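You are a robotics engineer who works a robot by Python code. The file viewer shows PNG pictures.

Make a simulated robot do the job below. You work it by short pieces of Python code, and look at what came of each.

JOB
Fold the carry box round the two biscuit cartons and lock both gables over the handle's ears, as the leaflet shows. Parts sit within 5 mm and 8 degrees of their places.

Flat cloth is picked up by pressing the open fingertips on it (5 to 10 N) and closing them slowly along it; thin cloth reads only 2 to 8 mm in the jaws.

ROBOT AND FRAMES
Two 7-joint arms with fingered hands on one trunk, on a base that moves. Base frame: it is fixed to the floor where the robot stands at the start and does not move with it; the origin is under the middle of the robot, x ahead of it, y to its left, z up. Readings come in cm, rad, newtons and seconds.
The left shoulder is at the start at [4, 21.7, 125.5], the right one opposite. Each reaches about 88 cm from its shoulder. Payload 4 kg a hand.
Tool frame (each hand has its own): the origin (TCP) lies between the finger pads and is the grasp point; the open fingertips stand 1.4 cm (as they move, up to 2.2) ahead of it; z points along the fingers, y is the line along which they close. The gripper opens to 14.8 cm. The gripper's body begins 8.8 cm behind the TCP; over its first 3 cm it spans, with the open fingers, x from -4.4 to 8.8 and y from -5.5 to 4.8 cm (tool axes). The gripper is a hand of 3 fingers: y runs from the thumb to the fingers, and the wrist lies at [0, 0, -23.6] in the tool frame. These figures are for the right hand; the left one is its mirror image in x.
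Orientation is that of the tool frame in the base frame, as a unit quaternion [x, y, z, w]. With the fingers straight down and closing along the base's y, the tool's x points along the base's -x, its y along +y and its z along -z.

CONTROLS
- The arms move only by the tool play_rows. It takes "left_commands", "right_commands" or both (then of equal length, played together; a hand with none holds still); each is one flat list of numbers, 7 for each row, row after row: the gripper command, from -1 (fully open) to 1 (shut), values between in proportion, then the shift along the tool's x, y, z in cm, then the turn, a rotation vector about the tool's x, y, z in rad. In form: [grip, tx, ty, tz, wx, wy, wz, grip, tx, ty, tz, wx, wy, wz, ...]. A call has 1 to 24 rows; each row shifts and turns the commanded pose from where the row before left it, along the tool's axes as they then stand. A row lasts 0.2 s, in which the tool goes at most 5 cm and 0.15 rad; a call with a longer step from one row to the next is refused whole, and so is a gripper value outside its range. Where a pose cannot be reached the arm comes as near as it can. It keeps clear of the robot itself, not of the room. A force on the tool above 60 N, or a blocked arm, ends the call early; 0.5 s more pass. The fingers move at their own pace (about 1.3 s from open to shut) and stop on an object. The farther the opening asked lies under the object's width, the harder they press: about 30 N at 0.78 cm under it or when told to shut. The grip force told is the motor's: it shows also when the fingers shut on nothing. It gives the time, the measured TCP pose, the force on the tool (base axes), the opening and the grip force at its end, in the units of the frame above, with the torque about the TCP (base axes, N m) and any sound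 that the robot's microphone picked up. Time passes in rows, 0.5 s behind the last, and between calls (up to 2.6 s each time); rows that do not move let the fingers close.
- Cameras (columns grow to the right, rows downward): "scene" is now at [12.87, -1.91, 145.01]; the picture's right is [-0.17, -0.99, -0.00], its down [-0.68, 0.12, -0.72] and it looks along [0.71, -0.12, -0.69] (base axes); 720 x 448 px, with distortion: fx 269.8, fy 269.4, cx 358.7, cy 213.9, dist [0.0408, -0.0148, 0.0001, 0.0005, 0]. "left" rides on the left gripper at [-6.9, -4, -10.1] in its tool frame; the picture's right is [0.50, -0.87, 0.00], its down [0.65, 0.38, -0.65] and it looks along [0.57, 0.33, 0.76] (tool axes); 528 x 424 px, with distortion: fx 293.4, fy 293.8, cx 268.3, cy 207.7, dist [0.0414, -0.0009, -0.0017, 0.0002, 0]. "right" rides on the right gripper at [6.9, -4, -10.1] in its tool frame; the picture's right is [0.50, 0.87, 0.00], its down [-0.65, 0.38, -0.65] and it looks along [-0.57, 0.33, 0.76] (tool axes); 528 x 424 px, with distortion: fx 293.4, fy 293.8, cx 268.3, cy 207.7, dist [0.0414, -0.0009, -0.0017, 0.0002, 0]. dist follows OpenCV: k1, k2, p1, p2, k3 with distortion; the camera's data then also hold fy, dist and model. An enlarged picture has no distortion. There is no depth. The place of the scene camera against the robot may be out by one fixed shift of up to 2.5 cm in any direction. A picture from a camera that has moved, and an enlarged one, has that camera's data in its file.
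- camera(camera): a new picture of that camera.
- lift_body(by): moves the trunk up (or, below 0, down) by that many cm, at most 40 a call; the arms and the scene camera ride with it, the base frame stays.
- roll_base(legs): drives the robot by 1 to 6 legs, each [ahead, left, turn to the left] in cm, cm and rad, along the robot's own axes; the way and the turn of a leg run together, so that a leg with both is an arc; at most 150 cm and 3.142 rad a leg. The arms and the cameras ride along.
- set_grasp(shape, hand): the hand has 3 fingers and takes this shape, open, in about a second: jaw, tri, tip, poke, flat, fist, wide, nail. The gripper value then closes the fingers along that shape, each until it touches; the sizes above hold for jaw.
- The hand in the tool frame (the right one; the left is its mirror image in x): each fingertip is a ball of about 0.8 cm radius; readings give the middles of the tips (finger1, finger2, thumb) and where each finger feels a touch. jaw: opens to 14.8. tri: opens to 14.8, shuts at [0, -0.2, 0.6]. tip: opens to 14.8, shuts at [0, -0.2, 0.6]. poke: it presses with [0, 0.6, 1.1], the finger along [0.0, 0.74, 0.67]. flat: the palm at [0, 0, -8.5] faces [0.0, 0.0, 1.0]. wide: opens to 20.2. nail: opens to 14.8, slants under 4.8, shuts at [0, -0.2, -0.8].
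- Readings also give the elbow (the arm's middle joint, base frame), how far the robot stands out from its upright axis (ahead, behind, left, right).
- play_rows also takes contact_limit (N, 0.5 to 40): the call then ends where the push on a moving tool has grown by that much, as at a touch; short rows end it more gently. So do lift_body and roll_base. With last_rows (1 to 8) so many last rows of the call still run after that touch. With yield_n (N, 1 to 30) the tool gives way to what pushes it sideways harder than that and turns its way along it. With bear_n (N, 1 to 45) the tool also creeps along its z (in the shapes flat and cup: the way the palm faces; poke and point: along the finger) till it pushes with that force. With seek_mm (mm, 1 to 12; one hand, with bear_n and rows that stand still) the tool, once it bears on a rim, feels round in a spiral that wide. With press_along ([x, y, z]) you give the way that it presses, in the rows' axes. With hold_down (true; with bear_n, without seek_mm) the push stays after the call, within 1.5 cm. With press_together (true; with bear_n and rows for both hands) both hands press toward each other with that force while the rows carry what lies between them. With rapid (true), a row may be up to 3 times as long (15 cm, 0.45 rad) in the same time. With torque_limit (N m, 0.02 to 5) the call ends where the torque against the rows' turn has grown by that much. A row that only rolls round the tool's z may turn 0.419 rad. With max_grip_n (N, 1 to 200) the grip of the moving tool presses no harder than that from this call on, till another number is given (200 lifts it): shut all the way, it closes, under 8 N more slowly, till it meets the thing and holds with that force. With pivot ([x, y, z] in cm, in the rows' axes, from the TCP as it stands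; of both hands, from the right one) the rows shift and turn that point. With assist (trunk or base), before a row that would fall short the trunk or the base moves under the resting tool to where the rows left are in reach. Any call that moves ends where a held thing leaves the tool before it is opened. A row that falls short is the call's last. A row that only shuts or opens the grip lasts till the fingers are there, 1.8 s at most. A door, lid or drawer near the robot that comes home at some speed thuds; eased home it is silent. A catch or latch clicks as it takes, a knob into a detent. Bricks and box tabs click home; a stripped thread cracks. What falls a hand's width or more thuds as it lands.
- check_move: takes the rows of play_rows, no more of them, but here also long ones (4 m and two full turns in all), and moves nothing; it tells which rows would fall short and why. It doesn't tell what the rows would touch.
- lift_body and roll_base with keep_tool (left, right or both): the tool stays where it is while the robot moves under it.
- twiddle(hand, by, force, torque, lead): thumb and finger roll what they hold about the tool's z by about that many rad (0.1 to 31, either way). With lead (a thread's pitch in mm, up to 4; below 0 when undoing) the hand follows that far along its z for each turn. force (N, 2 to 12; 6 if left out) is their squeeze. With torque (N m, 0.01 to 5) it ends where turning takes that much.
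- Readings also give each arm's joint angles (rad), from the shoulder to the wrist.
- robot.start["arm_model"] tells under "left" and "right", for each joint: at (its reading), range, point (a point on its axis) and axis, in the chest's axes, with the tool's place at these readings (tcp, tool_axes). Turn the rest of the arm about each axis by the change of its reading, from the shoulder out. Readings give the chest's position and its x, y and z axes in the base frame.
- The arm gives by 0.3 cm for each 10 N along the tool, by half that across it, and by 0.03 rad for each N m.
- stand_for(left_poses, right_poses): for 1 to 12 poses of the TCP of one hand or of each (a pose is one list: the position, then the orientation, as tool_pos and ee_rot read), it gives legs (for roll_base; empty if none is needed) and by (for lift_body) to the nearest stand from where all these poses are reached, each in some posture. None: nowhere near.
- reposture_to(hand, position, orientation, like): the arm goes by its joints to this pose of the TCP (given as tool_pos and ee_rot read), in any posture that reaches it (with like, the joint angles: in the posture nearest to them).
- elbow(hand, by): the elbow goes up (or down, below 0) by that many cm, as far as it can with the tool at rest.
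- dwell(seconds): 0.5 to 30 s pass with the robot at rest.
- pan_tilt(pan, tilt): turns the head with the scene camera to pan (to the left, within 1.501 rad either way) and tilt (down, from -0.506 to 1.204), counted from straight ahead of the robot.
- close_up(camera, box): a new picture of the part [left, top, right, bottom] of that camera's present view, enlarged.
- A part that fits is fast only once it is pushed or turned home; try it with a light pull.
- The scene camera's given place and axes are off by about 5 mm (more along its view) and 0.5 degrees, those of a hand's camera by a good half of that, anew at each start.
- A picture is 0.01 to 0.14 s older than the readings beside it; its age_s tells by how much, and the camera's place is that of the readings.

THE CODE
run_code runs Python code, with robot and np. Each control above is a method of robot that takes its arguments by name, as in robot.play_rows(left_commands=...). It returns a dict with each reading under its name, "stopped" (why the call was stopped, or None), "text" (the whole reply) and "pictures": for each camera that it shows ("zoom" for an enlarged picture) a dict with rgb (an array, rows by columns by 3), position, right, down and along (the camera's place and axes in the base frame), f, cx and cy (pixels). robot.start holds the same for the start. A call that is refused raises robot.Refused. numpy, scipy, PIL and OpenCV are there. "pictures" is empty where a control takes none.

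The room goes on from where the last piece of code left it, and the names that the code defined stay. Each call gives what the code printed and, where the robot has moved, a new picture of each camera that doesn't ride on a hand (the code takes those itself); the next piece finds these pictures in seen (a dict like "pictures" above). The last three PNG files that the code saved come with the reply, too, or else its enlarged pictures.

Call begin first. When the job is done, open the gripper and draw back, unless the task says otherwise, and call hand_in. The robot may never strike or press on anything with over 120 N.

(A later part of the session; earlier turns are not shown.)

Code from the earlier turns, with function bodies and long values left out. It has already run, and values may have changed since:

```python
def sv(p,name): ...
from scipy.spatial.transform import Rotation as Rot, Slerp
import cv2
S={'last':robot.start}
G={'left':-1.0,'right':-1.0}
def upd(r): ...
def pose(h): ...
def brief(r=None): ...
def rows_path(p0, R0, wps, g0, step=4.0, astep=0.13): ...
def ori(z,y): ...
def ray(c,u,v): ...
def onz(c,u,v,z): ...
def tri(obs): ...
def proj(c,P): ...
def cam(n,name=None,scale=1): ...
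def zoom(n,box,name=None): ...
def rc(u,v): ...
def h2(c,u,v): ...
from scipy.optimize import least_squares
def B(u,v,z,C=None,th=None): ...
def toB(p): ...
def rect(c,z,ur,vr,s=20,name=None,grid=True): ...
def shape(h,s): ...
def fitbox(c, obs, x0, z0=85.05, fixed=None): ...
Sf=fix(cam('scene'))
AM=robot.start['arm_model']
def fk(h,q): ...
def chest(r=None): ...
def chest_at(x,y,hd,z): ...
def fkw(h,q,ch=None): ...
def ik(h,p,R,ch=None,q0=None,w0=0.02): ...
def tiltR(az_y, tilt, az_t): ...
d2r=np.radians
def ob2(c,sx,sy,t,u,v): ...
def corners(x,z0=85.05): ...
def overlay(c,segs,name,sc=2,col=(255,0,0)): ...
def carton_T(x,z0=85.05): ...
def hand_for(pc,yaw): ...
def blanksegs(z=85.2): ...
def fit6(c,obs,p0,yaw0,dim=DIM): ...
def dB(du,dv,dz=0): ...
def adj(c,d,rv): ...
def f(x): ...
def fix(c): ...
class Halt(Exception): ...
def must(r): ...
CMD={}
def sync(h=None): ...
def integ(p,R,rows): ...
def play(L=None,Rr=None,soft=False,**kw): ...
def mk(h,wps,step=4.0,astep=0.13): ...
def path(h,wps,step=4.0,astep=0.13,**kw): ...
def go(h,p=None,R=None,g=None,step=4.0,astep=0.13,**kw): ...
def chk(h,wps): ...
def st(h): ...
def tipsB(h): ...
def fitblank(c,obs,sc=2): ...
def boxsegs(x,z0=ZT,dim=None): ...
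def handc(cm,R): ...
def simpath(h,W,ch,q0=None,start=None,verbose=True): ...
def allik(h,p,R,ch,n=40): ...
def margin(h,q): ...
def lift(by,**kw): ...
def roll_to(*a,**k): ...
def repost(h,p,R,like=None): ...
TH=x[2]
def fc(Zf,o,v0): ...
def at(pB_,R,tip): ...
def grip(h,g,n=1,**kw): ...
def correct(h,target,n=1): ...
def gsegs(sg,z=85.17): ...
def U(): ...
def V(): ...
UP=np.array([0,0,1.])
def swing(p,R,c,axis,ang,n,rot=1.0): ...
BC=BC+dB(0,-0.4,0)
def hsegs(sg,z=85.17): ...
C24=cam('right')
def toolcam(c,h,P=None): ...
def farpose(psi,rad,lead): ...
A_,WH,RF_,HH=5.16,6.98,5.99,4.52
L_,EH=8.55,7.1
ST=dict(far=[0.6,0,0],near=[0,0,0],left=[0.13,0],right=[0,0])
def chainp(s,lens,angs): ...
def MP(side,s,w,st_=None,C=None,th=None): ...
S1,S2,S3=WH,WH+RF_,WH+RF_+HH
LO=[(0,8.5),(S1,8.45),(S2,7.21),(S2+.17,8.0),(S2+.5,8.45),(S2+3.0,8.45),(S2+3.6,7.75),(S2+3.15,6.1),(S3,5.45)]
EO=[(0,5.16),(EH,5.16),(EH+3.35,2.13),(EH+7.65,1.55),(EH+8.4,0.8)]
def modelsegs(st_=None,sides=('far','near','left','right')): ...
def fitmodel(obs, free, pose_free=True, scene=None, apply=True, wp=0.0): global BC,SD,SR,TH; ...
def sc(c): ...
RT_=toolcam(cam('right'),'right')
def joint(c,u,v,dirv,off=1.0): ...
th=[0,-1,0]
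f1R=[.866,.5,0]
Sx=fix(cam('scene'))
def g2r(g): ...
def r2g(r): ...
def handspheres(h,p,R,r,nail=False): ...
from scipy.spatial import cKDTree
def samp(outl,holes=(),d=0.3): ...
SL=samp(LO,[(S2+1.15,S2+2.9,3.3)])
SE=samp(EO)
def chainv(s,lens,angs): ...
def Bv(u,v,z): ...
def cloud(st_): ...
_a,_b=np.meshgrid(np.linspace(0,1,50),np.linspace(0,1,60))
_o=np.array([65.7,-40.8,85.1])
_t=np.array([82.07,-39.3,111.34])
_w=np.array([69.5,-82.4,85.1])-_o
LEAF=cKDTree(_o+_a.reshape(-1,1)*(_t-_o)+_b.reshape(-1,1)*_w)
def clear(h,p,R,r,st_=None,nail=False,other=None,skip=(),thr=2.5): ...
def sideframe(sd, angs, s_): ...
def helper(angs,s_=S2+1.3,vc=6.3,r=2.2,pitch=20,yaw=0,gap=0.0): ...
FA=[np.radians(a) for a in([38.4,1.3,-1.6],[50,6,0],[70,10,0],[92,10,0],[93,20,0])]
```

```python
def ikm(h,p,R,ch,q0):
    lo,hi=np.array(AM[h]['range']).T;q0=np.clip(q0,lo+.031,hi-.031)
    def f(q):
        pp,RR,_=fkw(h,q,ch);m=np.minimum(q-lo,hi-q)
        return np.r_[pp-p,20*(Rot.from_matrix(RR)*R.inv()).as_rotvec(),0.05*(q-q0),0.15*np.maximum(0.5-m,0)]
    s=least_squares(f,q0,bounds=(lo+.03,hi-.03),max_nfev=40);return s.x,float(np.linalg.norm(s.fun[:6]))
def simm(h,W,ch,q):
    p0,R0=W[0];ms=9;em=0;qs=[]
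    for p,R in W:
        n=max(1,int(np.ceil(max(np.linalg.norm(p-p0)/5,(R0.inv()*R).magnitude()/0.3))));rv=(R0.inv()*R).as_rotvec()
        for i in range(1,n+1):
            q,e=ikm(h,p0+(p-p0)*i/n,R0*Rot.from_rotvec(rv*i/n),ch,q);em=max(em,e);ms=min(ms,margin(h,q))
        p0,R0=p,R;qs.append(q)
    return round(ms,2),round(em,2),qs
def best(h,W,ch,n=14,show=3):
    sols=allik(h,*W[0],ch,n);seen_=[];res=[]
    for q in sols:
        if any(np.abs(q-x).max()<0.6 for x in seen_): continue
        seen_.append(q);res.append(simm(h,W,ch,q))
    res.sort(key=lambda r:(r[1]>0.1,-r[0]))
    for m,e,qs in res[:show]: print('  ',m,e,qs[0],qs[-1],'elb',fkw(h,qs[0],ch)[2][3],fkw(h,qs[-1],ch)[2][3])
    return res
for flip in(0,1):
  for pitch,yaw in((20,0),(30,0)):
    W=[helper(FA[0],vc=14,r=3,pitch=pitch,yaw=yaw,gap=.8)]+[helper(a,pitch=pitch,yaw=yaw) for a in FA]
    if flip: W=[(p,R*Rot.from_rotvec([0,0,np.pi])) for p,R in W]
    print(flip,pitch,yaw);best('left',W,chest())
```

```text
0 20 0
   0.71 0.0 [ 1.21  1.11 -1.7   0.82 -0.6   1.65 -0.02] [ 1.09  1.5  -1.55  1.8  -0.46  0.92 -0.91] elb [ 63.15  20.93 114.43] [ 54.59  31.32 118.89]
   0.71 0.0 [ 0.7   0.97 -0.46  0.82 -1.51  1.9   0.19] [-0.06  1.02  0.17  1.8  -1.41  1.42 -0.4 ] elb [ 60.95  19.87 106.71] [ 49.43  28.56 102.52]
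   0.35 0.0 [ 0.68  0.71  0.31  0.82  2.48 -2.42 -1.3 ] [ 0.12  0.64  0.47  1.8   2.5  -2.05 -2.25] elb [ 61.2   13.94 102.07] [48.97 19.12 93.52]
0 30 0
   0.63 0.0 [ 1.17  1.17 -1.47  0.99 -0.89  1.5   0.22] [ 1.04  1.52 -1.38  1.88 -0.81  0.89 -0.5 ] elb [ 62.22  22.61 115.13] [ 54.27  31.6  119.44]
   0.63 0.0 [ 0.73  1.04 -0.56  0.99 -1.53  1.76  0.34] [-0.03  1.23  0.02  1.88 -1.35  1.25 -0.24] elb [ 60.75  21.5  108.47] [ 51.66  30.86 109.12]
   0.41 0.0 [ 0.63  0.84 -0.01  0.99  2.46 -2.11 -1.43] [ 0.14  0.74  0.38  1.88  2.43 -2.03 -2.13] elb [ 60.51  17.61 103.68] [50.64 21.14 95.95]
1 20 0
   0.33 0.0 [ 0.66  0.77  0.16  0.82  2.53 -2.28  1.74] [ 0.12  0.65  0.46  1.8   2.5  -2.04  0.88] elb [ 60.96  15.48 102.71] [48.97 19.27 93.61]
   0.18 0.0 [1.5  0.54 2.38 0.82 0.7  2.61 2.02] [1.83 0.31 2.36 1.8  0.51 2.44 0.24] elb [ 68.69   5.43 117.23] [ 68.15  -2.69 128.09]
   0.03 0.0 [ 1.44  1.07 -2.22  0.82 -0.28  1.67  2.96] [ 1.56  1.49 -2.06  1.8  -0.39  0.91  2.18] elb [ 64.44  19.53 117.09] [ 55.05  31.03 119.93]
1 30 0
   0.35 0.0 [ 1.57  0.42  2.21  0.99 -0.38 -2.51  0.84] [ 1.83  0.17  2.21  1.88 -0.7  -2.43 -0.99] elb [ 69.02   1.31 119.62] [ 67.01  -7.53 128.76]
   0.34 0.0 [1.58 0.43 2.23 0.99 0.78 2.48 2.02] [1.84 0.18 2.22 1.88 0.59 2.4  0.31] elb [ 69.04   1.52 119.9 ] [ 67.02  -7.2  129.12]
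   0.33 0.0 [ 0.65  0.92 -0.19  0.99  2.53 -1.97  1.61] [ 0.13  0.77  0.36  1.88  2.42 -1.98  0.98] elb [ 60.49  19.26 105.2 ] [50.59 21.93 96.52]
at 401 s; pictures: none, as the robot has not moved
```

```python
go('left',B(6,27,112),step=3)
shape('left','jaw');grip('left',r2g(3.2),2)
PH=dict(pitch=22,yaw=0)
pA_,RA_=helper(FA[0],vc=14,r=3.2,gap=.8,**PH)
pl=B(8,24,110)
q,e=ikm('left',pl,RA_,chest(),np.array([1.4,1.2,-1.6,1.3,-0.7,1.5,0]));print(q,e)
repost('left',pl,RA_,q)
W=[(pA_+dB(0,4,3),RA_),(pA_,RA_)]
if chk('left',W+[helper(a,**PH) for a in FA]): path('left',W,step=2.5,contact_limit=4)
st('left');st('right');print(tipsB('left'))
C26=cam('left');overlay(C26,modelsegs(),'a.png')
```

```text
[ 1.49  1.51 -1.57  1.15 -0.94  1.84  0.22] 0.0001239166805658314
None [1.175, 1.52, -1.244, 1.164, -0.96, 1.854, 0.213]
every row is in reach
left B [15.22 13.91 95.27] cmd err [-0.02  0.27  0.04] ang 0.3 F [-0.9 -0.3 -0.3] w 4.88 gf 0.1 touch None
right B [  0.05 -13.54  86.71] cmd err [-0.05 -0.08 -0.11] ang 0.1 F [-0.5 -1.8  9.1] w 2.81 gf 0.2 touch [[1.86, 0.99, 1.46], [-1.79, 1.15, 1.48], [-0.07, -2.41, 1.52]]
[[12.03 13.54 94.47]
 [16.29 12.25 97.99]
 [17.25 14.34 92.69]]
at 422 s; pictures: scene, a.png
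```

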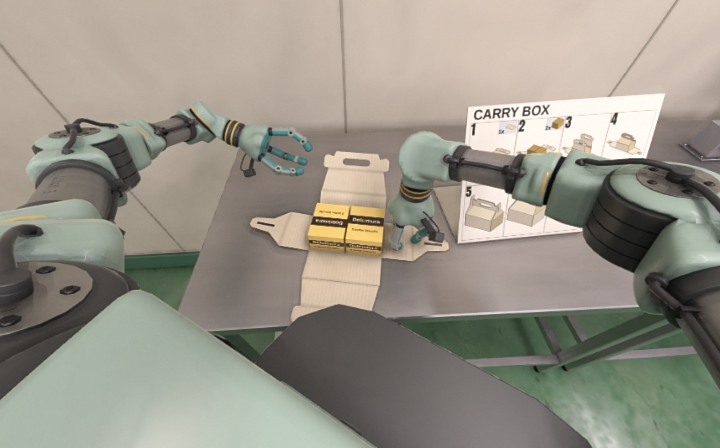

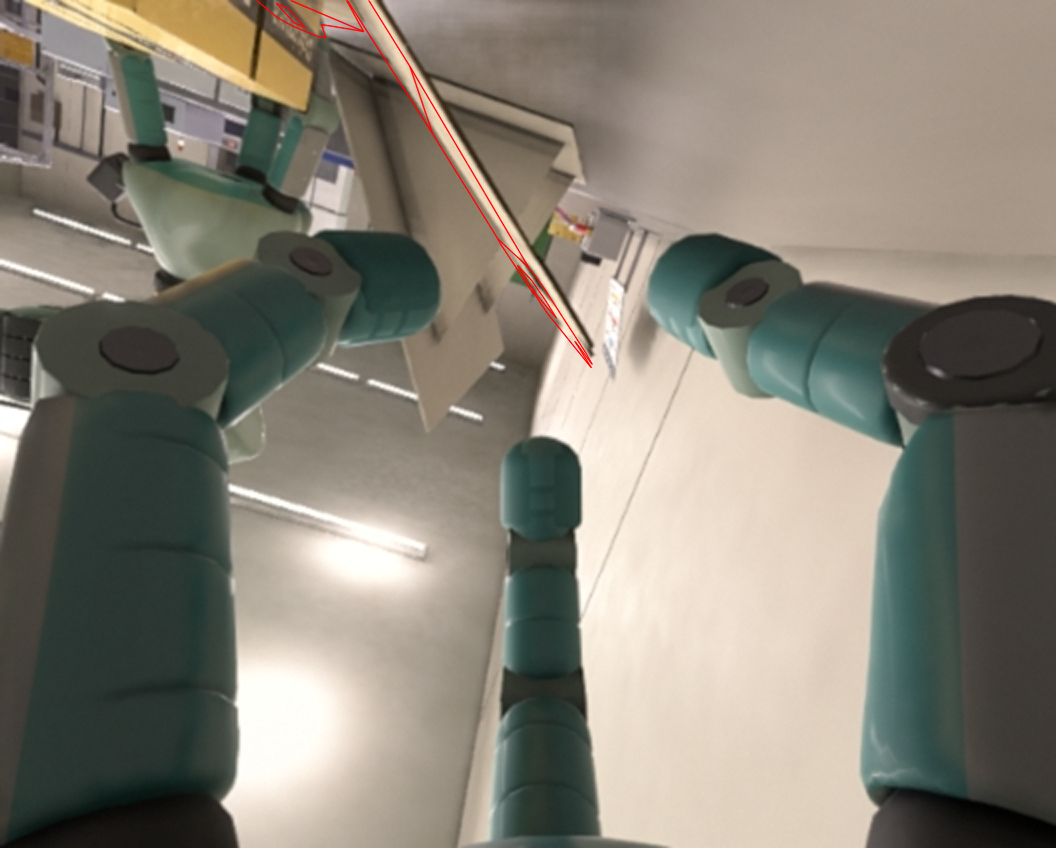

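```python
grip('right',G['right'],5,bear_n=14,hold_down=True);st('right')
RH=3.2
go('left',*helper(FA[0],r=RH,gap=.7,**PH),step=1.5,contact_limit=3)
def seq(a0,a1,n): return [np.radians(np.array(a0)+(np.array(a1)-np.array(a0))*t) for t in np.linspace(0,1,n+1)[1:]]
for a0,a1 in(([38.4,1.3,-1.6],[60,6,0]),([60,6,0],[80,9,0]),([80,9,0],[91,10,0])):
    path('left',[helper(a,r=RH,**PH) for a in seq(a0,a1,5)],step=1,astep=0.08,contact_limit=4);upd(robot.dwell(seconds=.8));st('left')
    ST['far']=list(np.radians(a1))
st('right');C=cam('left');overlay(C,modelsegs(),'a.png');Z=zoom('scene',[270,110,450,280]);overlay(fix(Z),modelsegs(),'b.png')
```

```text
right B [ -0.04 -13.45  86.73] cmd err [0. 0. 0.] ang 0.0 F [-0.87 -1.01 12.64] w 3.11 gf 0.0 touch [[1.91, 1.09, 1.52], [-1.92, 1.07, 1.56], [-0.14, -2.49, 1.43]]
left B [ 9.38  6.37 98.83] cmd err [-0.08 -0.03  0.03] ang 0.4 F [ 0.26 -0.23 -0.38] w 5.02 gf 0.0 touch [None, None, [-0.02, -2.45, 0.4]]
left B [ 4.35  6.67 99.37] cmd err [ 0.17 -0.16 -0.15] ang 0.3 F [ 0.78 -0.43  0.19] w 4.88 gf 0.0 touch [None, None, [-0.06, -2.51, 0.59]]
left B [ 1.34  7.2  99.09] cmd err [-0.03  0.13 -0.01] ang 0.3 F [ 0.37 -0.47  0.06] w 4.93 gf 0.0 touch [None, None, [-0.04, -2.53, 0.66]]
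right B [ -0.04 -13.39  86.8 ] cmd err [0.   0.06 0.07] ang 0.3 F [-1.42  1.44 14.56] w 2.92 gf 0.1 touch [[1.85, 0.92, 1.52], [-1.93, 0.97, 1.54], [-0.07, -2.45, 1.45]]
at 438 s; pictures: scene, a.png, b.png
```

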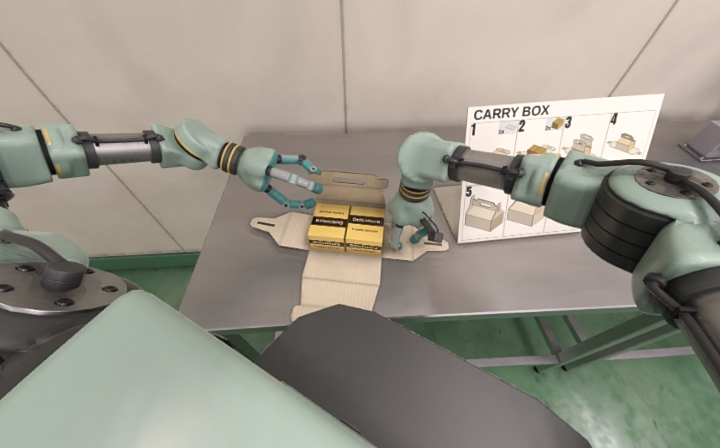

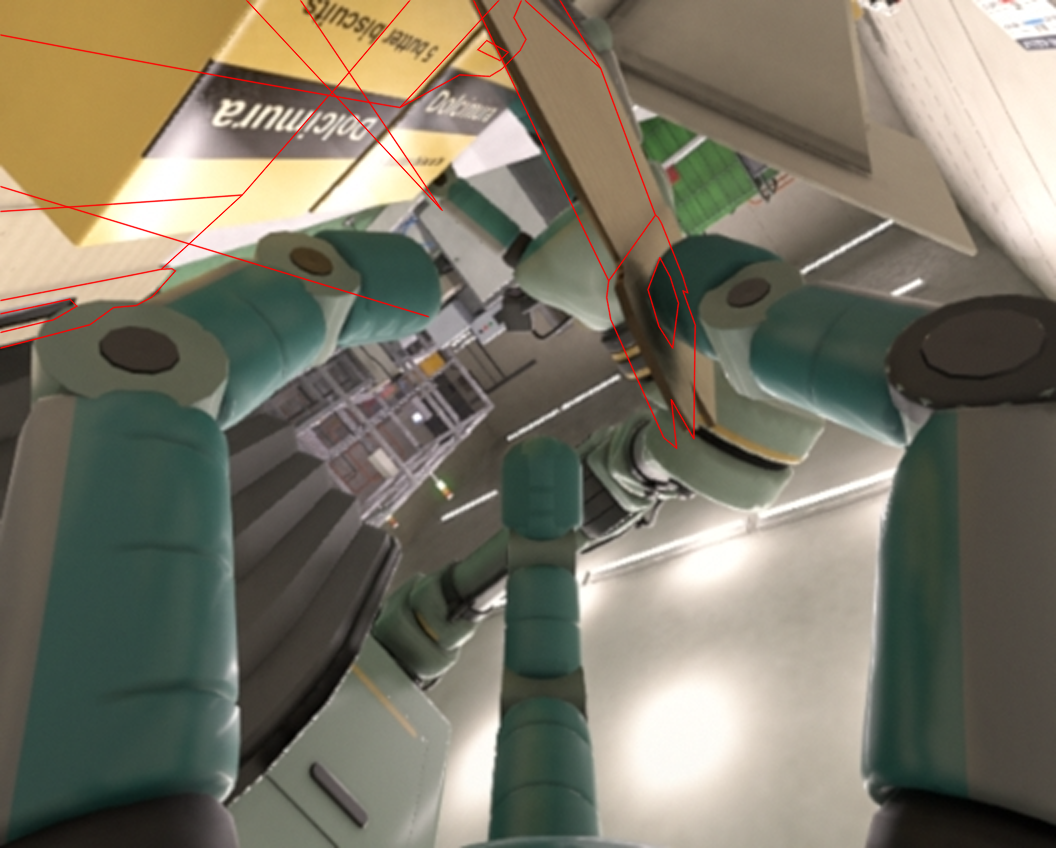

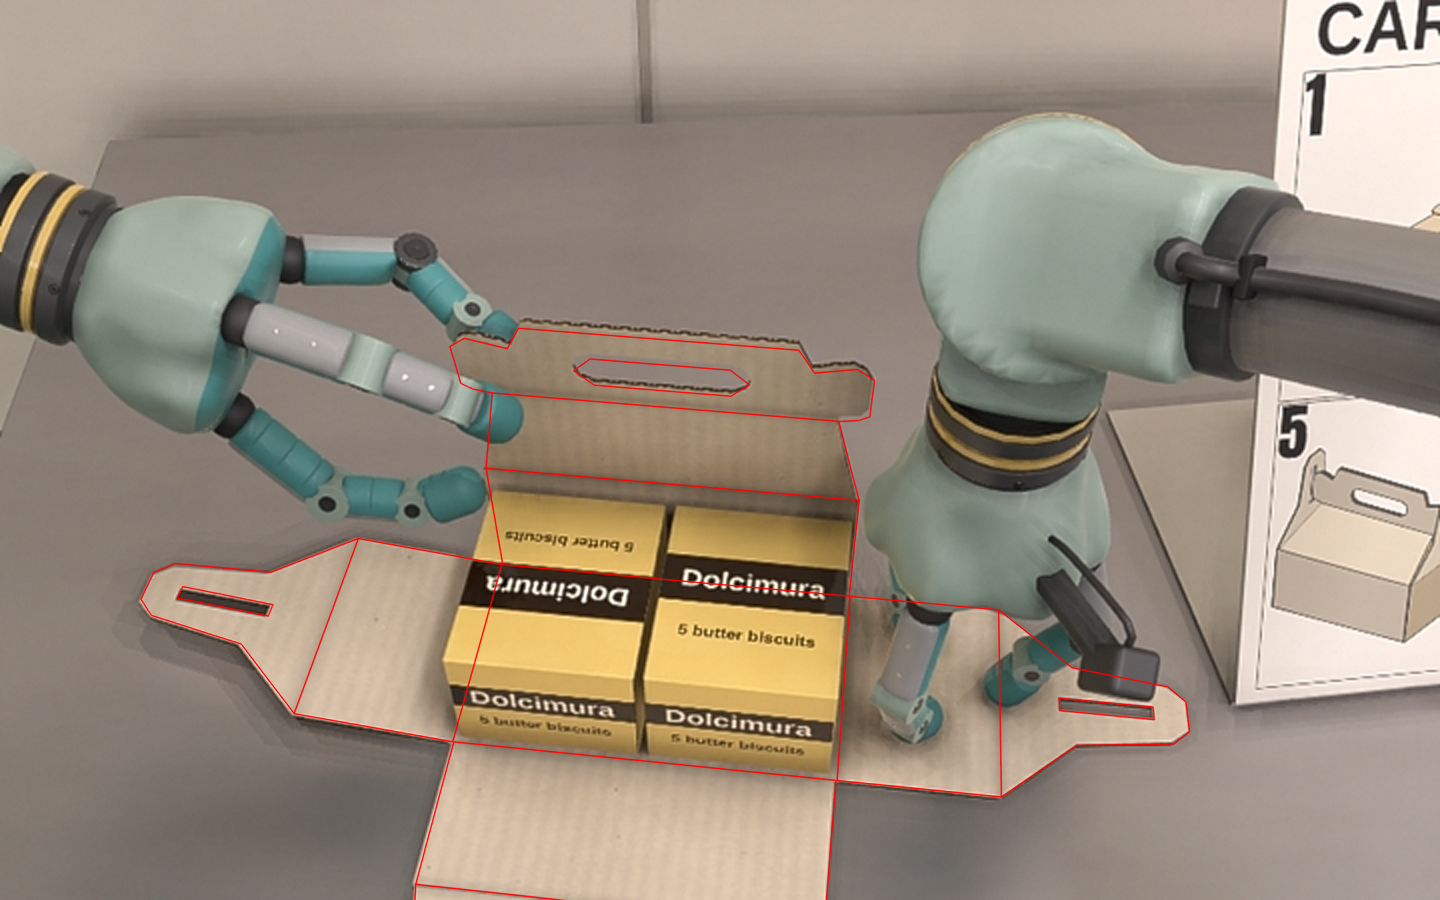

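```python
path('left',[helper(a,r=RH,**PH) for a in seq([91,10,0],[60,4,0],6)],step=1.2,astep=0.09,contact_limit=4);upd(robot.dwell(seconds=.8));st('left')
for a in(54,49,44):
    go('left',*helper(np.radians([a,2,0]),r=RH,**PH),step=0.8);upd(robot.dwell(seconds=.5));st('left')
    if not S['last'].get('left_touch'): break
go('left',*helper(np.radians([a,2,0]),r=RH,gap=0.3,vc=15,**PH),step=1.5,contact_limit=3)
ST['far']=list(np.radians([a+2,3,0]))
C=cam('left');overlay(C,modelsegs(),'a.png');Z=zoom('scene',[270,110,450,280]);overlay(fix(Z),modelsegs(),'b.png')
```

```text
left B [ 9.83  6.41 98.59] cmd err [ 0.11  0.04 -0.17] ang 0.3 F [-0.04 -0.08 -0.02] w 4.99 gf 0.0 touch None
left B [11.49  6.37 97.85] cmd err [ 0.14  0.15 -0.25] ang 0.2 F [-0.16 -0.32  0.1 ] w 4.99 gf 0.0 touch None
at 448 s; pictures: scene, a.png, b.png
```

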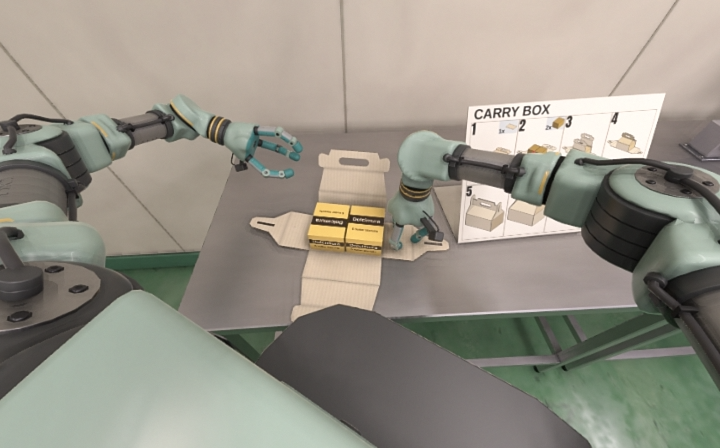

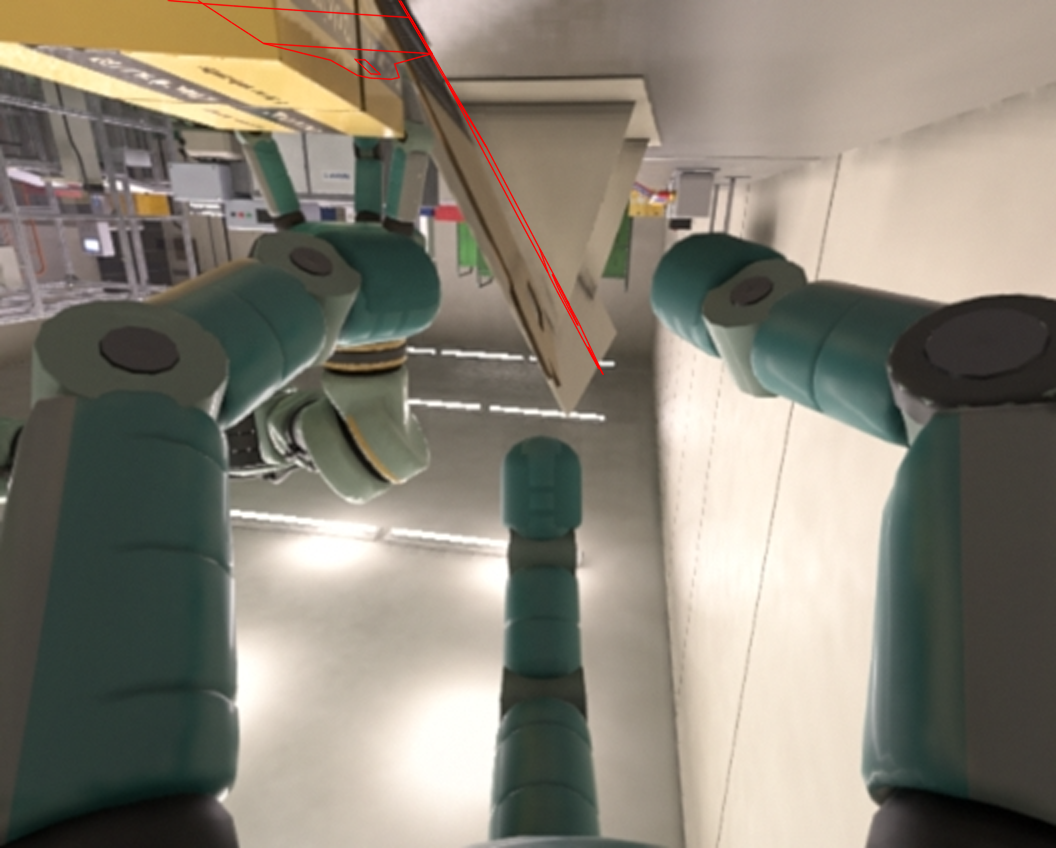

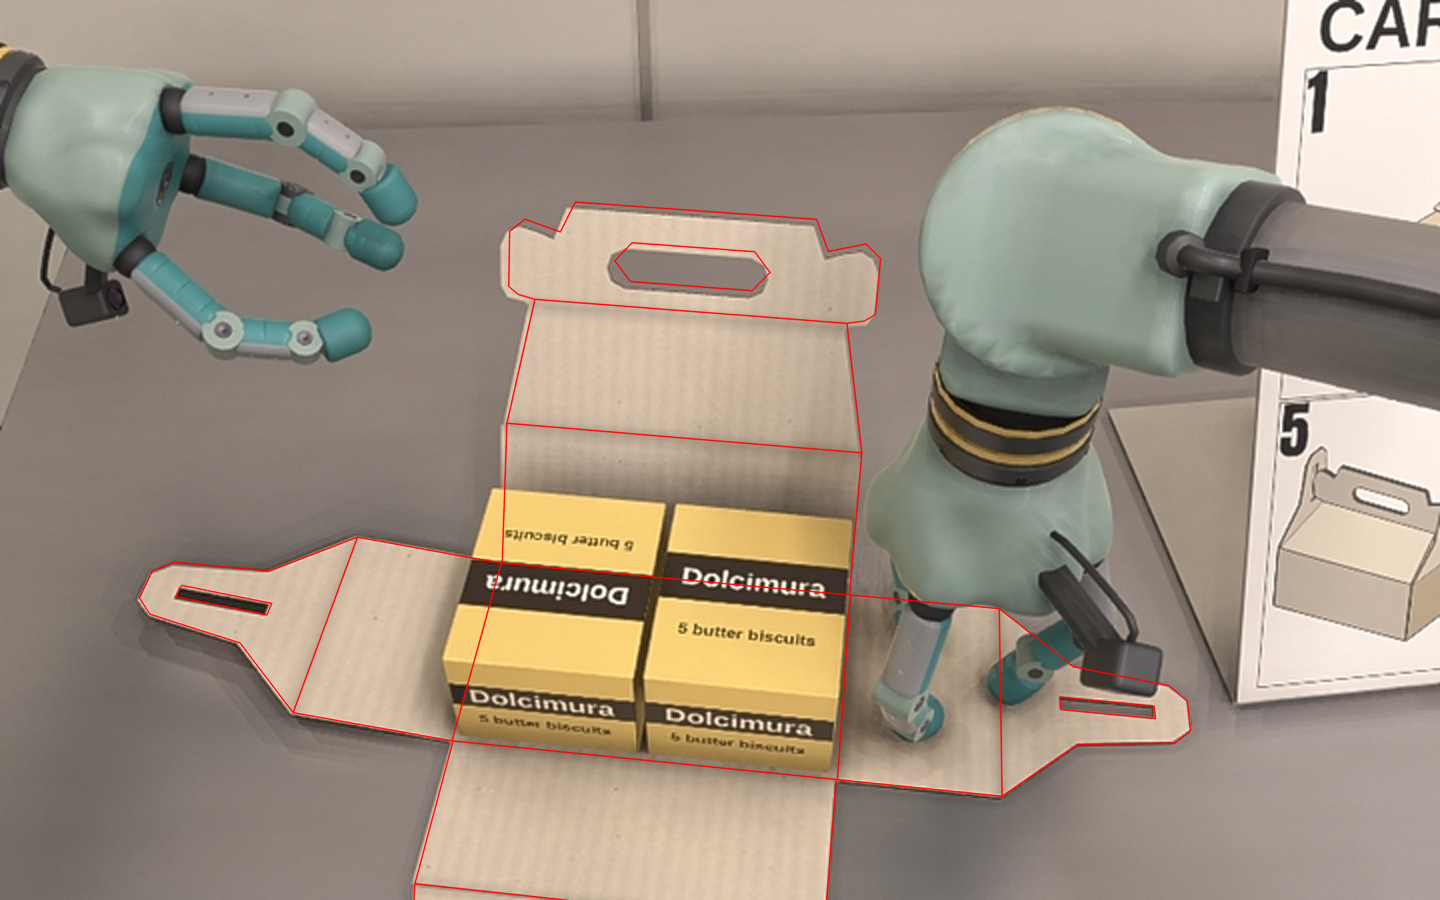

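```python
s=fitmodel([(sc(Z),'far',S3,5.45,571,209),(sc(Z),'far',S3,-5.45,818,226),(sc(Z),'far',S2,7.21,528,302),(sc(Z),'far',S1,8.45,501,421),(C,'far',S3,-5.45,558,386)],[('far',0),('far',1)],pose_free=False)
sync('right');go('right',CMD['right'][0]+dB(0,0,2),step=0.7);go('right',B(-3,-16,100),step=2.5)
RLH=tiltR(TH-np.pi/2,0,0)
go('left',B(6,22,103),step=2.5);go('left',B(0,20,103),RLH,g=0.6,step=3)
roll_to(12.5,-8,-0.16,keep_tool='both');upd(robot.pan_tilt(pan=0.02,tilt=0.9));st('left');st('right');print(S['last']['left_joint angles'],S['last']['right_joint angles'],S['last']['chest position'])
def hook(angs,s_,vc,tau,gap=0.0,r=3.1):
    p,n,t=sideframe('near',angs,s_);ball=p+V()*vc+n*(0.88+gap)
    R=tiltR(TH,d2r(tau),TH);return ball-R.apply([0,-r,-0.8]),R
NA=[([0,0,0],S3-0.95,-25,1.0),([0,0,0],S3-0.95,-25,0),([12,6,3],S3-1.1,-25,0),([30,11,4],S3-1.5,-20,0),([50,11,4],S3-2,-8,0),([70,11,3],S3-2,5,0),([90,11,3],S3-2,15,0)]
for a,s_,tau,gp in NA:
    p,R=hook(np.radians(a),s_,-4.6,tau,gp);print(toB(p),clear('right',p,R,3.1,dict(ST,near=np.radians(a)),nail=True,other=('left',B(0,13.3,86.7),RLH,2.3),skip=[('near','thtip')]))
simpath('right',[hook(np.radians(a),s_,-4.6,tau,gp) for a,s_,tau,gp in NA],chest(),start=pose('right'))
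```

```text
dpose [ 0. -0.] -0.0 TH -8.02 {'far': [63.3, 3.1, 0.0], 'near': [0.0, 0.0, 0.0], 'left': [8.2, 1.9], 'right': [0.0, 0.0]} res 22.1 
[12.71, -7.98, -0.161] None
left B [  0.27  19.78 102.94] cmd err [ 0.   -0.01 -0.02] ang 0.0 F [-1.2  0.5  0.2] w 2.96 gf 0.0 touch None
right B [ -3.28 -16.56  99.41] cmd err [0. 0. 0.] ang 0.0 F [-1.  -0.3 -0.4] w 3.04 gf 0.1 touch None
[1.414, 0.602, -1.127, 1.506, -2.69, 2.459, 1.48] [1.756, 0.51, -1.812, 1.63, 2.236, -1.695, 0.017] [13.52, -8.1, 121.63]
[-19.23  -4.6   81.18] {'near': ('thL0', -0.9), 'table': ('f1tip', -4.5)}
[-19.23  -4.6   82.18] {'near': ('f1L1', -1.0), 'table': ('f1tip', -3.5)}
[-18.72  -4.6   86.77] {'near': ('f1L0', -1.0), 'table': ('f1tip', 1.0)}
[-15.84  -4.6   92.22] {'near': ('thL0', -0.4)}
[-11.45  -4.6   96.37] {'near': ('thL0', 0.2)}
[-6.47 -4.6  99.46] {'near': ('thL0', 0.6)}
[ -1.06  -4.6  100.65] {'near': ('thL0', 0.7)}
    [ 1.57  0.12 -2.24  1.55  2.42 -1.22  1.45] 0.0 elb [ 49.17 -37.63 119.68]
    [ 1.59  0.12 -2.23  1.57  2.44 -1.23  1.46] 0.0 elb [ 49.17 -37.8  120.49]
    [ 1.68  0.14 -2.2   1.62  2.52 -1.28  1.48] 0.0 elb [ 48.98 -38.41 123.99]
    [ 1.81  0.16 -2.17  1.64  2.55 -1.33  1.51] 0.0 elb [ 48.28 -38.81 128.65]
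    [ 1.93  0.16 -2.16  1.68  2.42 -1.27  1.57] 0.0 elb [ 47.09 -38.93 133.02]
    [ 2.02  0.16 -2.17  1.7   2.24 -1.19  1.63] 0.0 elb [ 46.06 -38.7  135.86]
    [ 2.02  0.15 -2.19  1.64  2.06 -1.14  1.66] 0.0 elb [ 46.11 -38.16 136.08]
at 462 s; pictures: scene
```

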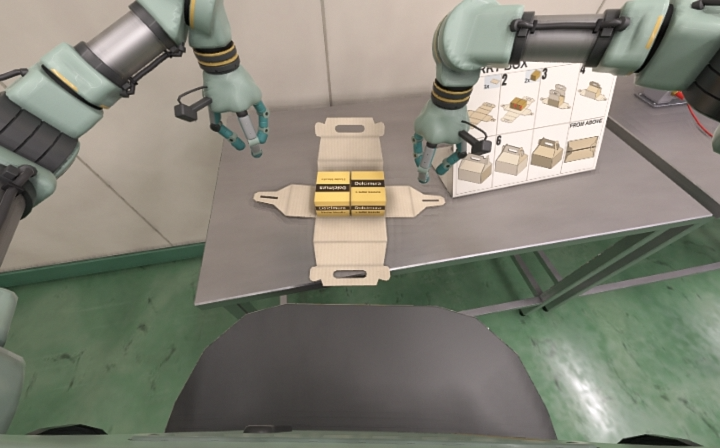

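```python
roll_to(8.5,-8,keep_tool='both')
def hook(angs,s_,vc,tau,gap=0.0,r=3.1,az=0):
    p,n,t=sideframe('near',angs,s_);ball=p+V()*vc+n*(0.88+gap)
    R=tiltR(TH+d2r(az),d2r(tau),TH+d2r(az));return ball-R.apply([0,-r,-0.8]),R
NA=[([0,0,0],S3+1.6,42,0.45),([0,0,0],S3-0.9,42,0.45),([0,0,0],S3-0.9,42,0),([12,6,3],S3-1.1,40,0),([30,11,4],S3-1.5,35,0),([50,11,4],S3-2,30,0),([70,11,3],S3-2,25,0),([90,11,3],S3-2,20,0)]
for a,s_,tau,gp in NA:
    p,R=hook(np.radians(a),s_,-4.6,tau,gp,az=10);print(toB(p),clear('right',p,R,3.1,dict(ST,near=np.radians(a)),nail=True,other=('left',B(0,13.3,86.7),RLH,2.3),skip=[('near','thtip')]))
WN=[hook(np.radians(a),s_,-4.6,tau,gp,az=10) for a,s_,tau,gp in NA]
chk('right',[(WN[0][0]+[0,0,10],WN[0][1])]+WN);chk('left',[(B(0,13.3,95),RLH),(B(0,13.3,86.3),RLH)])
Z=zoom('scene',[240,105,470,295]);overlay(fix(Z),modelsegs(),'b.png')
```

```text
[9.09, -8.11, -0.162] None
[-21.45  -4.11  85.25] {'near': ('f2tip', 0.9), 'table': ('f1tip', 1.1)}
[-18.95  -4.11  85.25] {'near': ('thL0', 0.5), 'table': ('thtip', 0.6)}
[-18.95  -4.11  85.7 ] {'near': ('thL0', 0.0), 'table': ('thtip', 0.6)}
[-18.35  -4.1   90.19] {'near': ('thL0', 0.3)}
[-15.53  -4.08  95.16] {'near': ('thL0', 0.5)}
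[-11.38  -4.06  98.46] {'near': ('thL0', 0.6)}
[ -6.52  -4.05 100.57] {'near': ('thL0', 0.7)}
[ -1.12  -4.05 100.93] {'near': ('thL0', 0.7)}
every row is in reach
every row is in reach
at 465 s; pictures: scene, b.png
```

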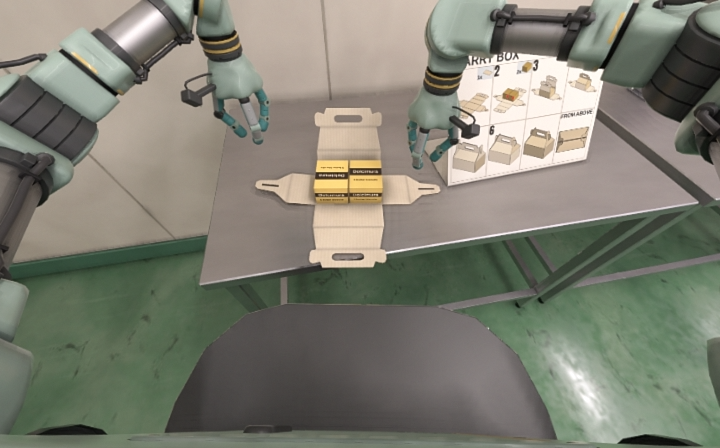

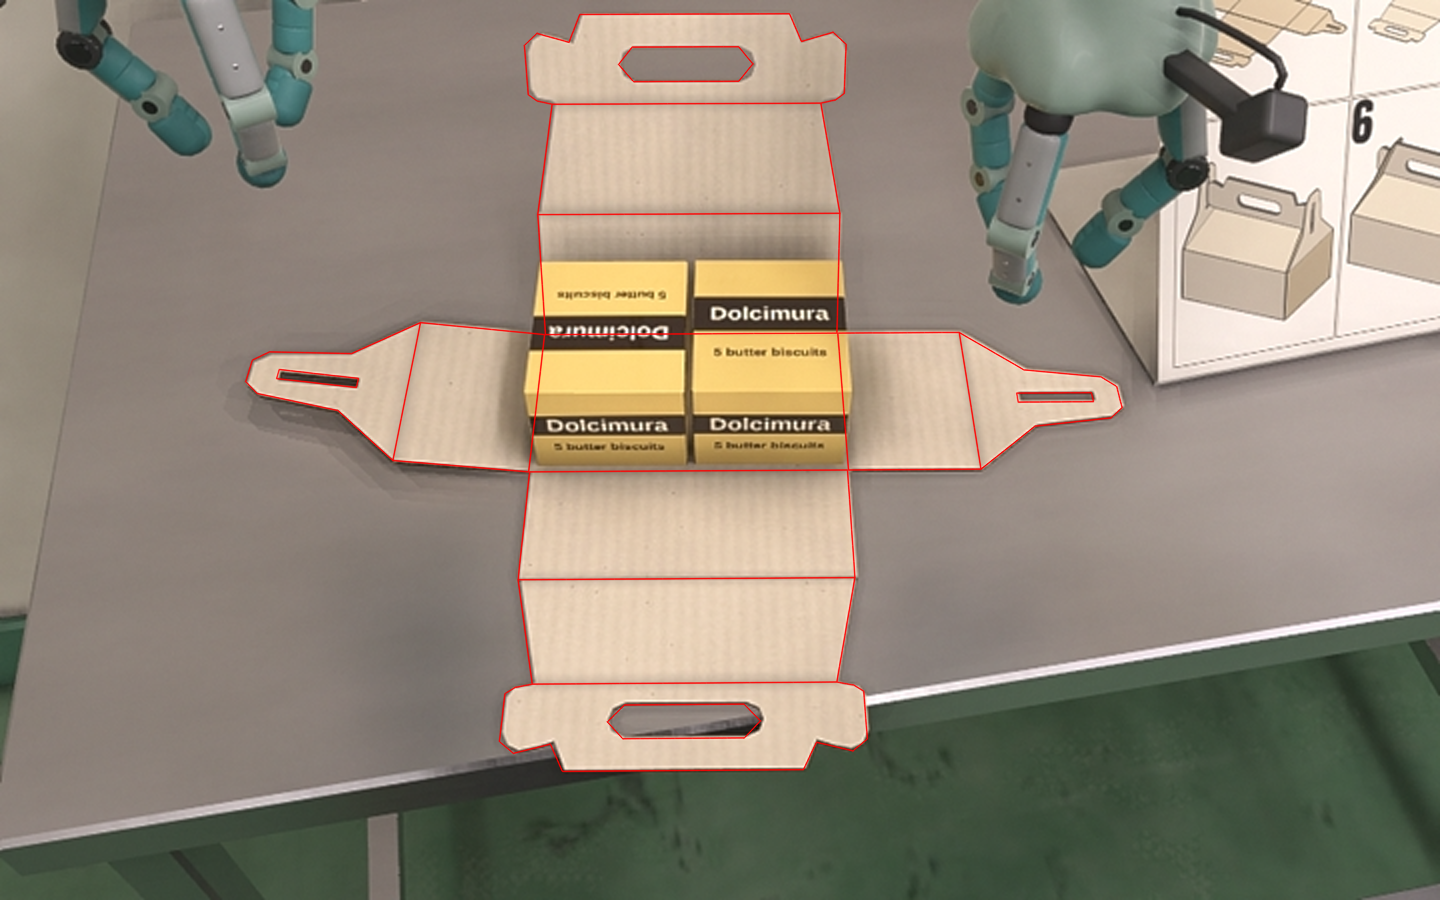

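```python
Zf=fix(Z);print([toB(onz(*h2(Zf,u,v),84.8)) for u,v in((870,708),(1430,613),(5,849),(545,760))])
go('left',B(0,13.3,89.5),RLH,step=2.5,contact_limit=3)
go('left',B(0,13.3,87.0),step=0.6,contact_limit=5,soft=True)
grip('left',G['left'],8,bear_n=13,hold_down=True);st('left')
ST['left']=[0,0]
go('right',B(-14,-12,101),step=3)
shape('right','nail');grip('right',0.38,2)
go('right',WN[0][0]+[0,0,10],WN[0][1],step=3)
go('right',WN[0][0]+dB(-0.5,0,0),step=1.5,contact_limit=3);upd(robot.dwell(seconds=.6));st('right');print(tipsB('right'))
C=cam('right');overlay(C,modelsegs(),'a.png');Z=zoom('scene',[270,190,450,320]);overlay(fix(Z),modelsegs(),'b.png')
```

```text
[array([-19.36,  -8.75,  84.8 ]), array([-14.28, -36.89,  84.8 ]), array([-26.01,  29.56,  84.8 ]), array([-21.93,   6.31,  84.8 ])]
left B [ 0.09 13.43 86.61] cmd err [0. 0. 0.] ang 0.0 F [-0.73  0.93 10.42] w 2.99 gf 0.1 touch [[-1.97, 1.03, 1.5], [1.78, 1.17, 1.42], [-0.12, -2.32, 1.49]]
right B [-22.07  -4.16  85.32] cmd err [-0.12 -0.05  0.07] ang 0.2 F [-0.23 -0.45  0.24] w 4.71 gf 0.1 touch None
[[-21.9   -1.48  86.84]
 [-20.97  -6.6   86.98]
 [-24.9   -4.7   83.9 ]]
at 489 s; pictures: scene, a.png, b.png
```

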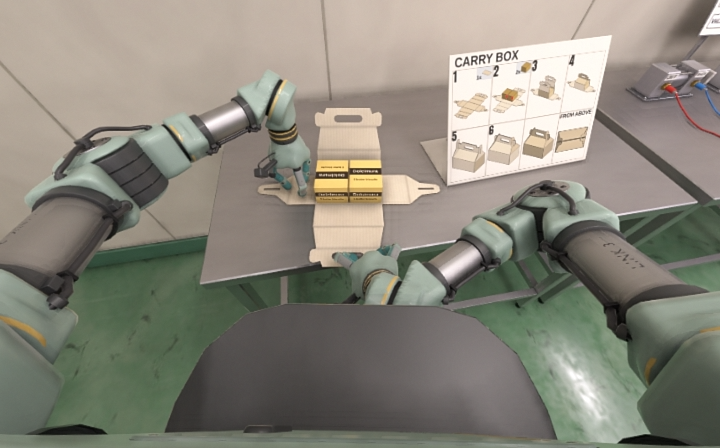

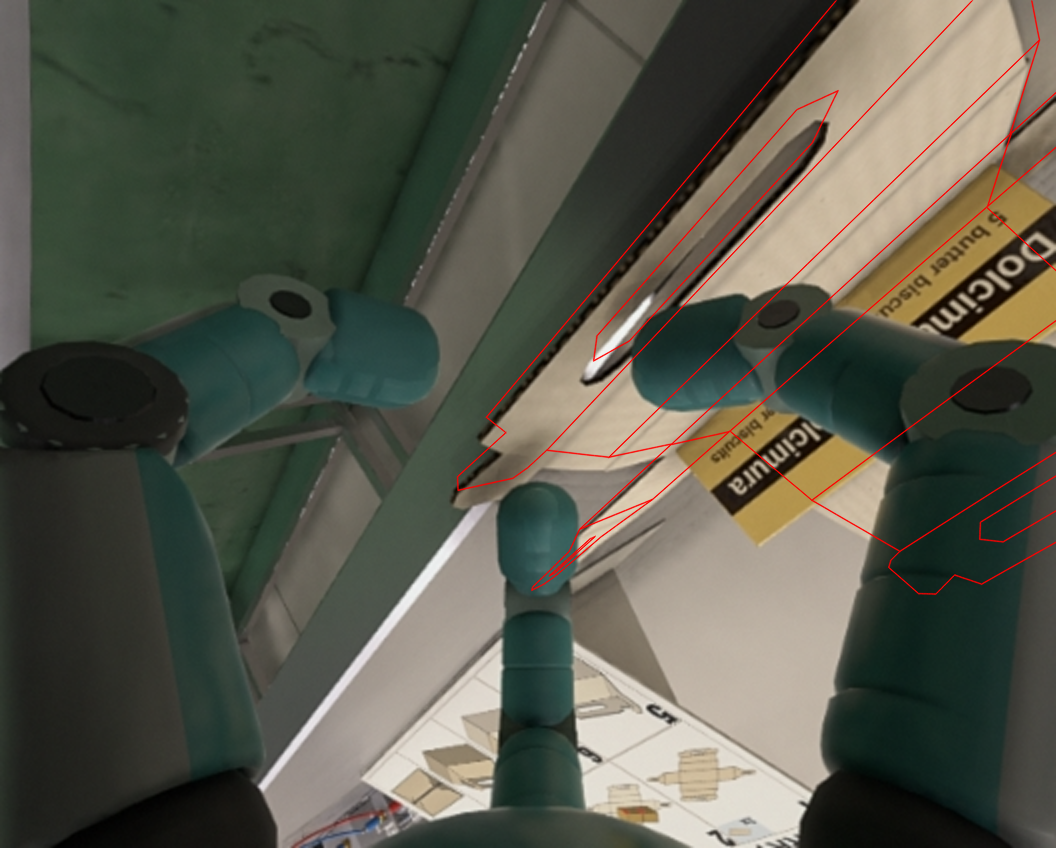

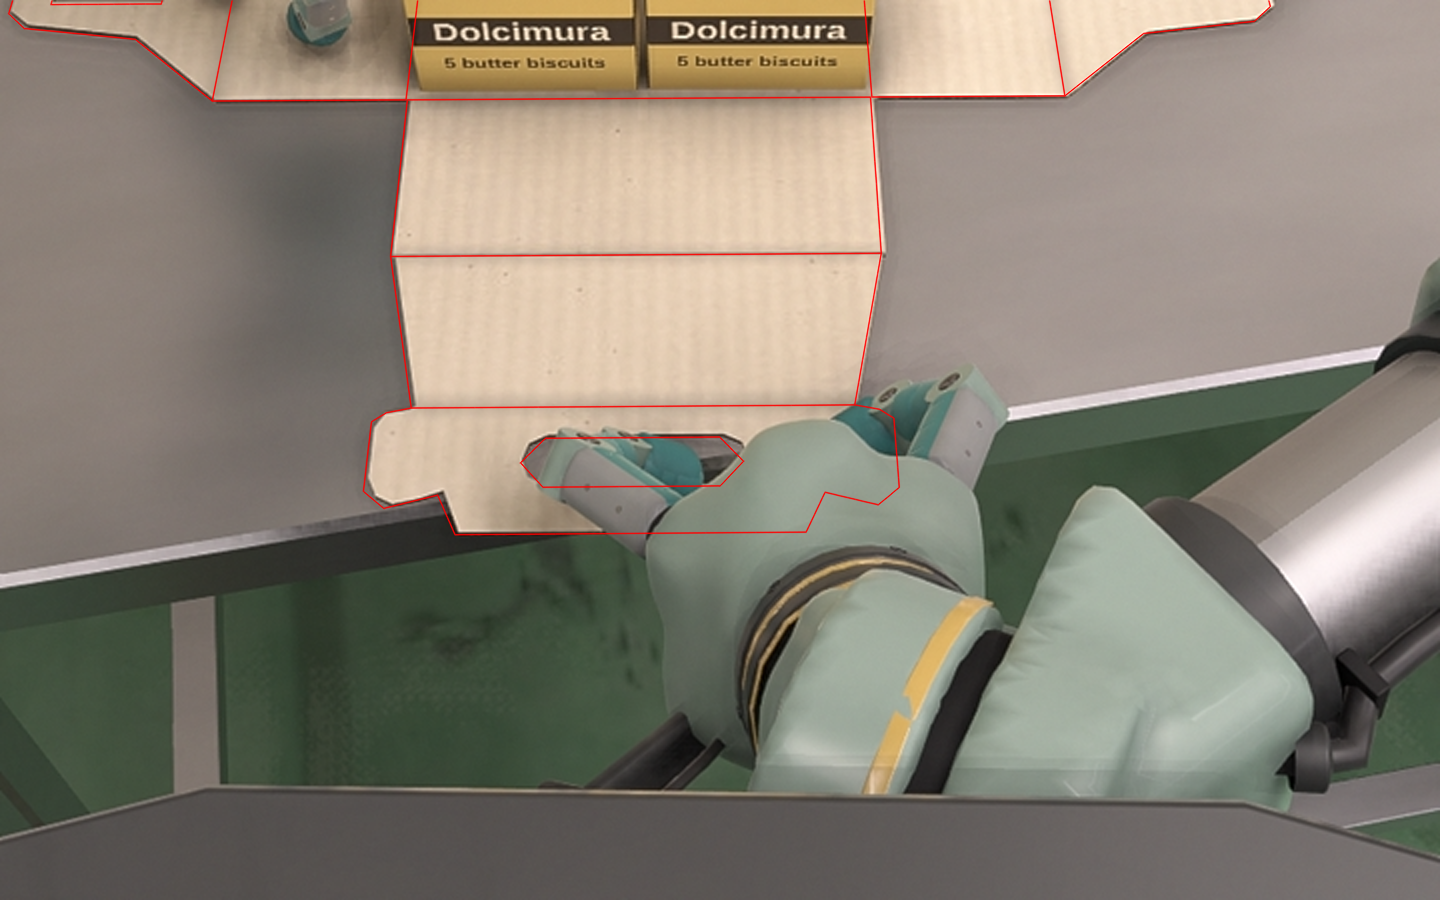

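```python
go('right',WN[1][0]+[0,0,-0.15],WN[1][1],step=0.6,contact_limit=3);st('right');print(tipsB('right'))
def interpNA(i,n):
    a0,s0,t0,_=NA[i];a1,s1,t1,_=NA[i+1]
    return [hook(np.radians(np.array(a0)+(np.array(a1)-np.array(a0))*t),s0+(s1-s0)*t,-4.6,t0+(t1-t0)*t,az=10) for t in np.linspace(0,1,n+1)[1:]]
path('right',[WN[2]]+interpNA(2,3),step=0.8,contact_limit=3);upd(robot.dwell(seconds=.6));st('right')
path('right',interpNA(3,3),step=1,contact_limit=3);upd(robot.dwell(seconds=.6));st('right');st('left')
ST['near']=list(np.radians(NA[4][0]))
C=cam('right');overlay(C,modelsegs(),'a.png');Z=zoom('scene',[240,130,470,320]);overlay(fix(Z),modelsegs(),'b.png')
```

```text
right B [-19.01  -4.08  85.1 ] cmd err [-0.06  0.03  0.  ] ang 0.1 F [0.7 0.3 0. ] w 4.71 gf 0.1 touch None
[[-18.85  -1.41  86.62]
 [-17.9   -6.52  86.75]
 [-21.85  -4.63  83.67]]
right B [-18.35  -4.15  90.14] cmd err [-0.01 -0.05 -0.05] ang 0.1 F [-0.09 -0.31 -0.46] w 4.71 gf 0.1 touch [None, None, [-0.03, -2.5, -1.14]]
right B [-15.61  -4.16  95.14] cmd err [-0.07 -0.08 -0.02] ang 0.1 F [-0.48 -0.22 -0.54] w 4.72 gf 0.0 touch [None, None, [-0.11, -2.35, -0.74]]
left B [ 0.07 13.42 86.72] cmd err [-0.03 -0.    0.11] ang 0.4 F [-1.16  0.21 12.07] w 3.0 gf 0.0 touch [[-1.86, 1.01, 1.46], None, [0.04, -2.43, 1.51]]
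at 497 s; pictures: scene, a.png, b.png
```

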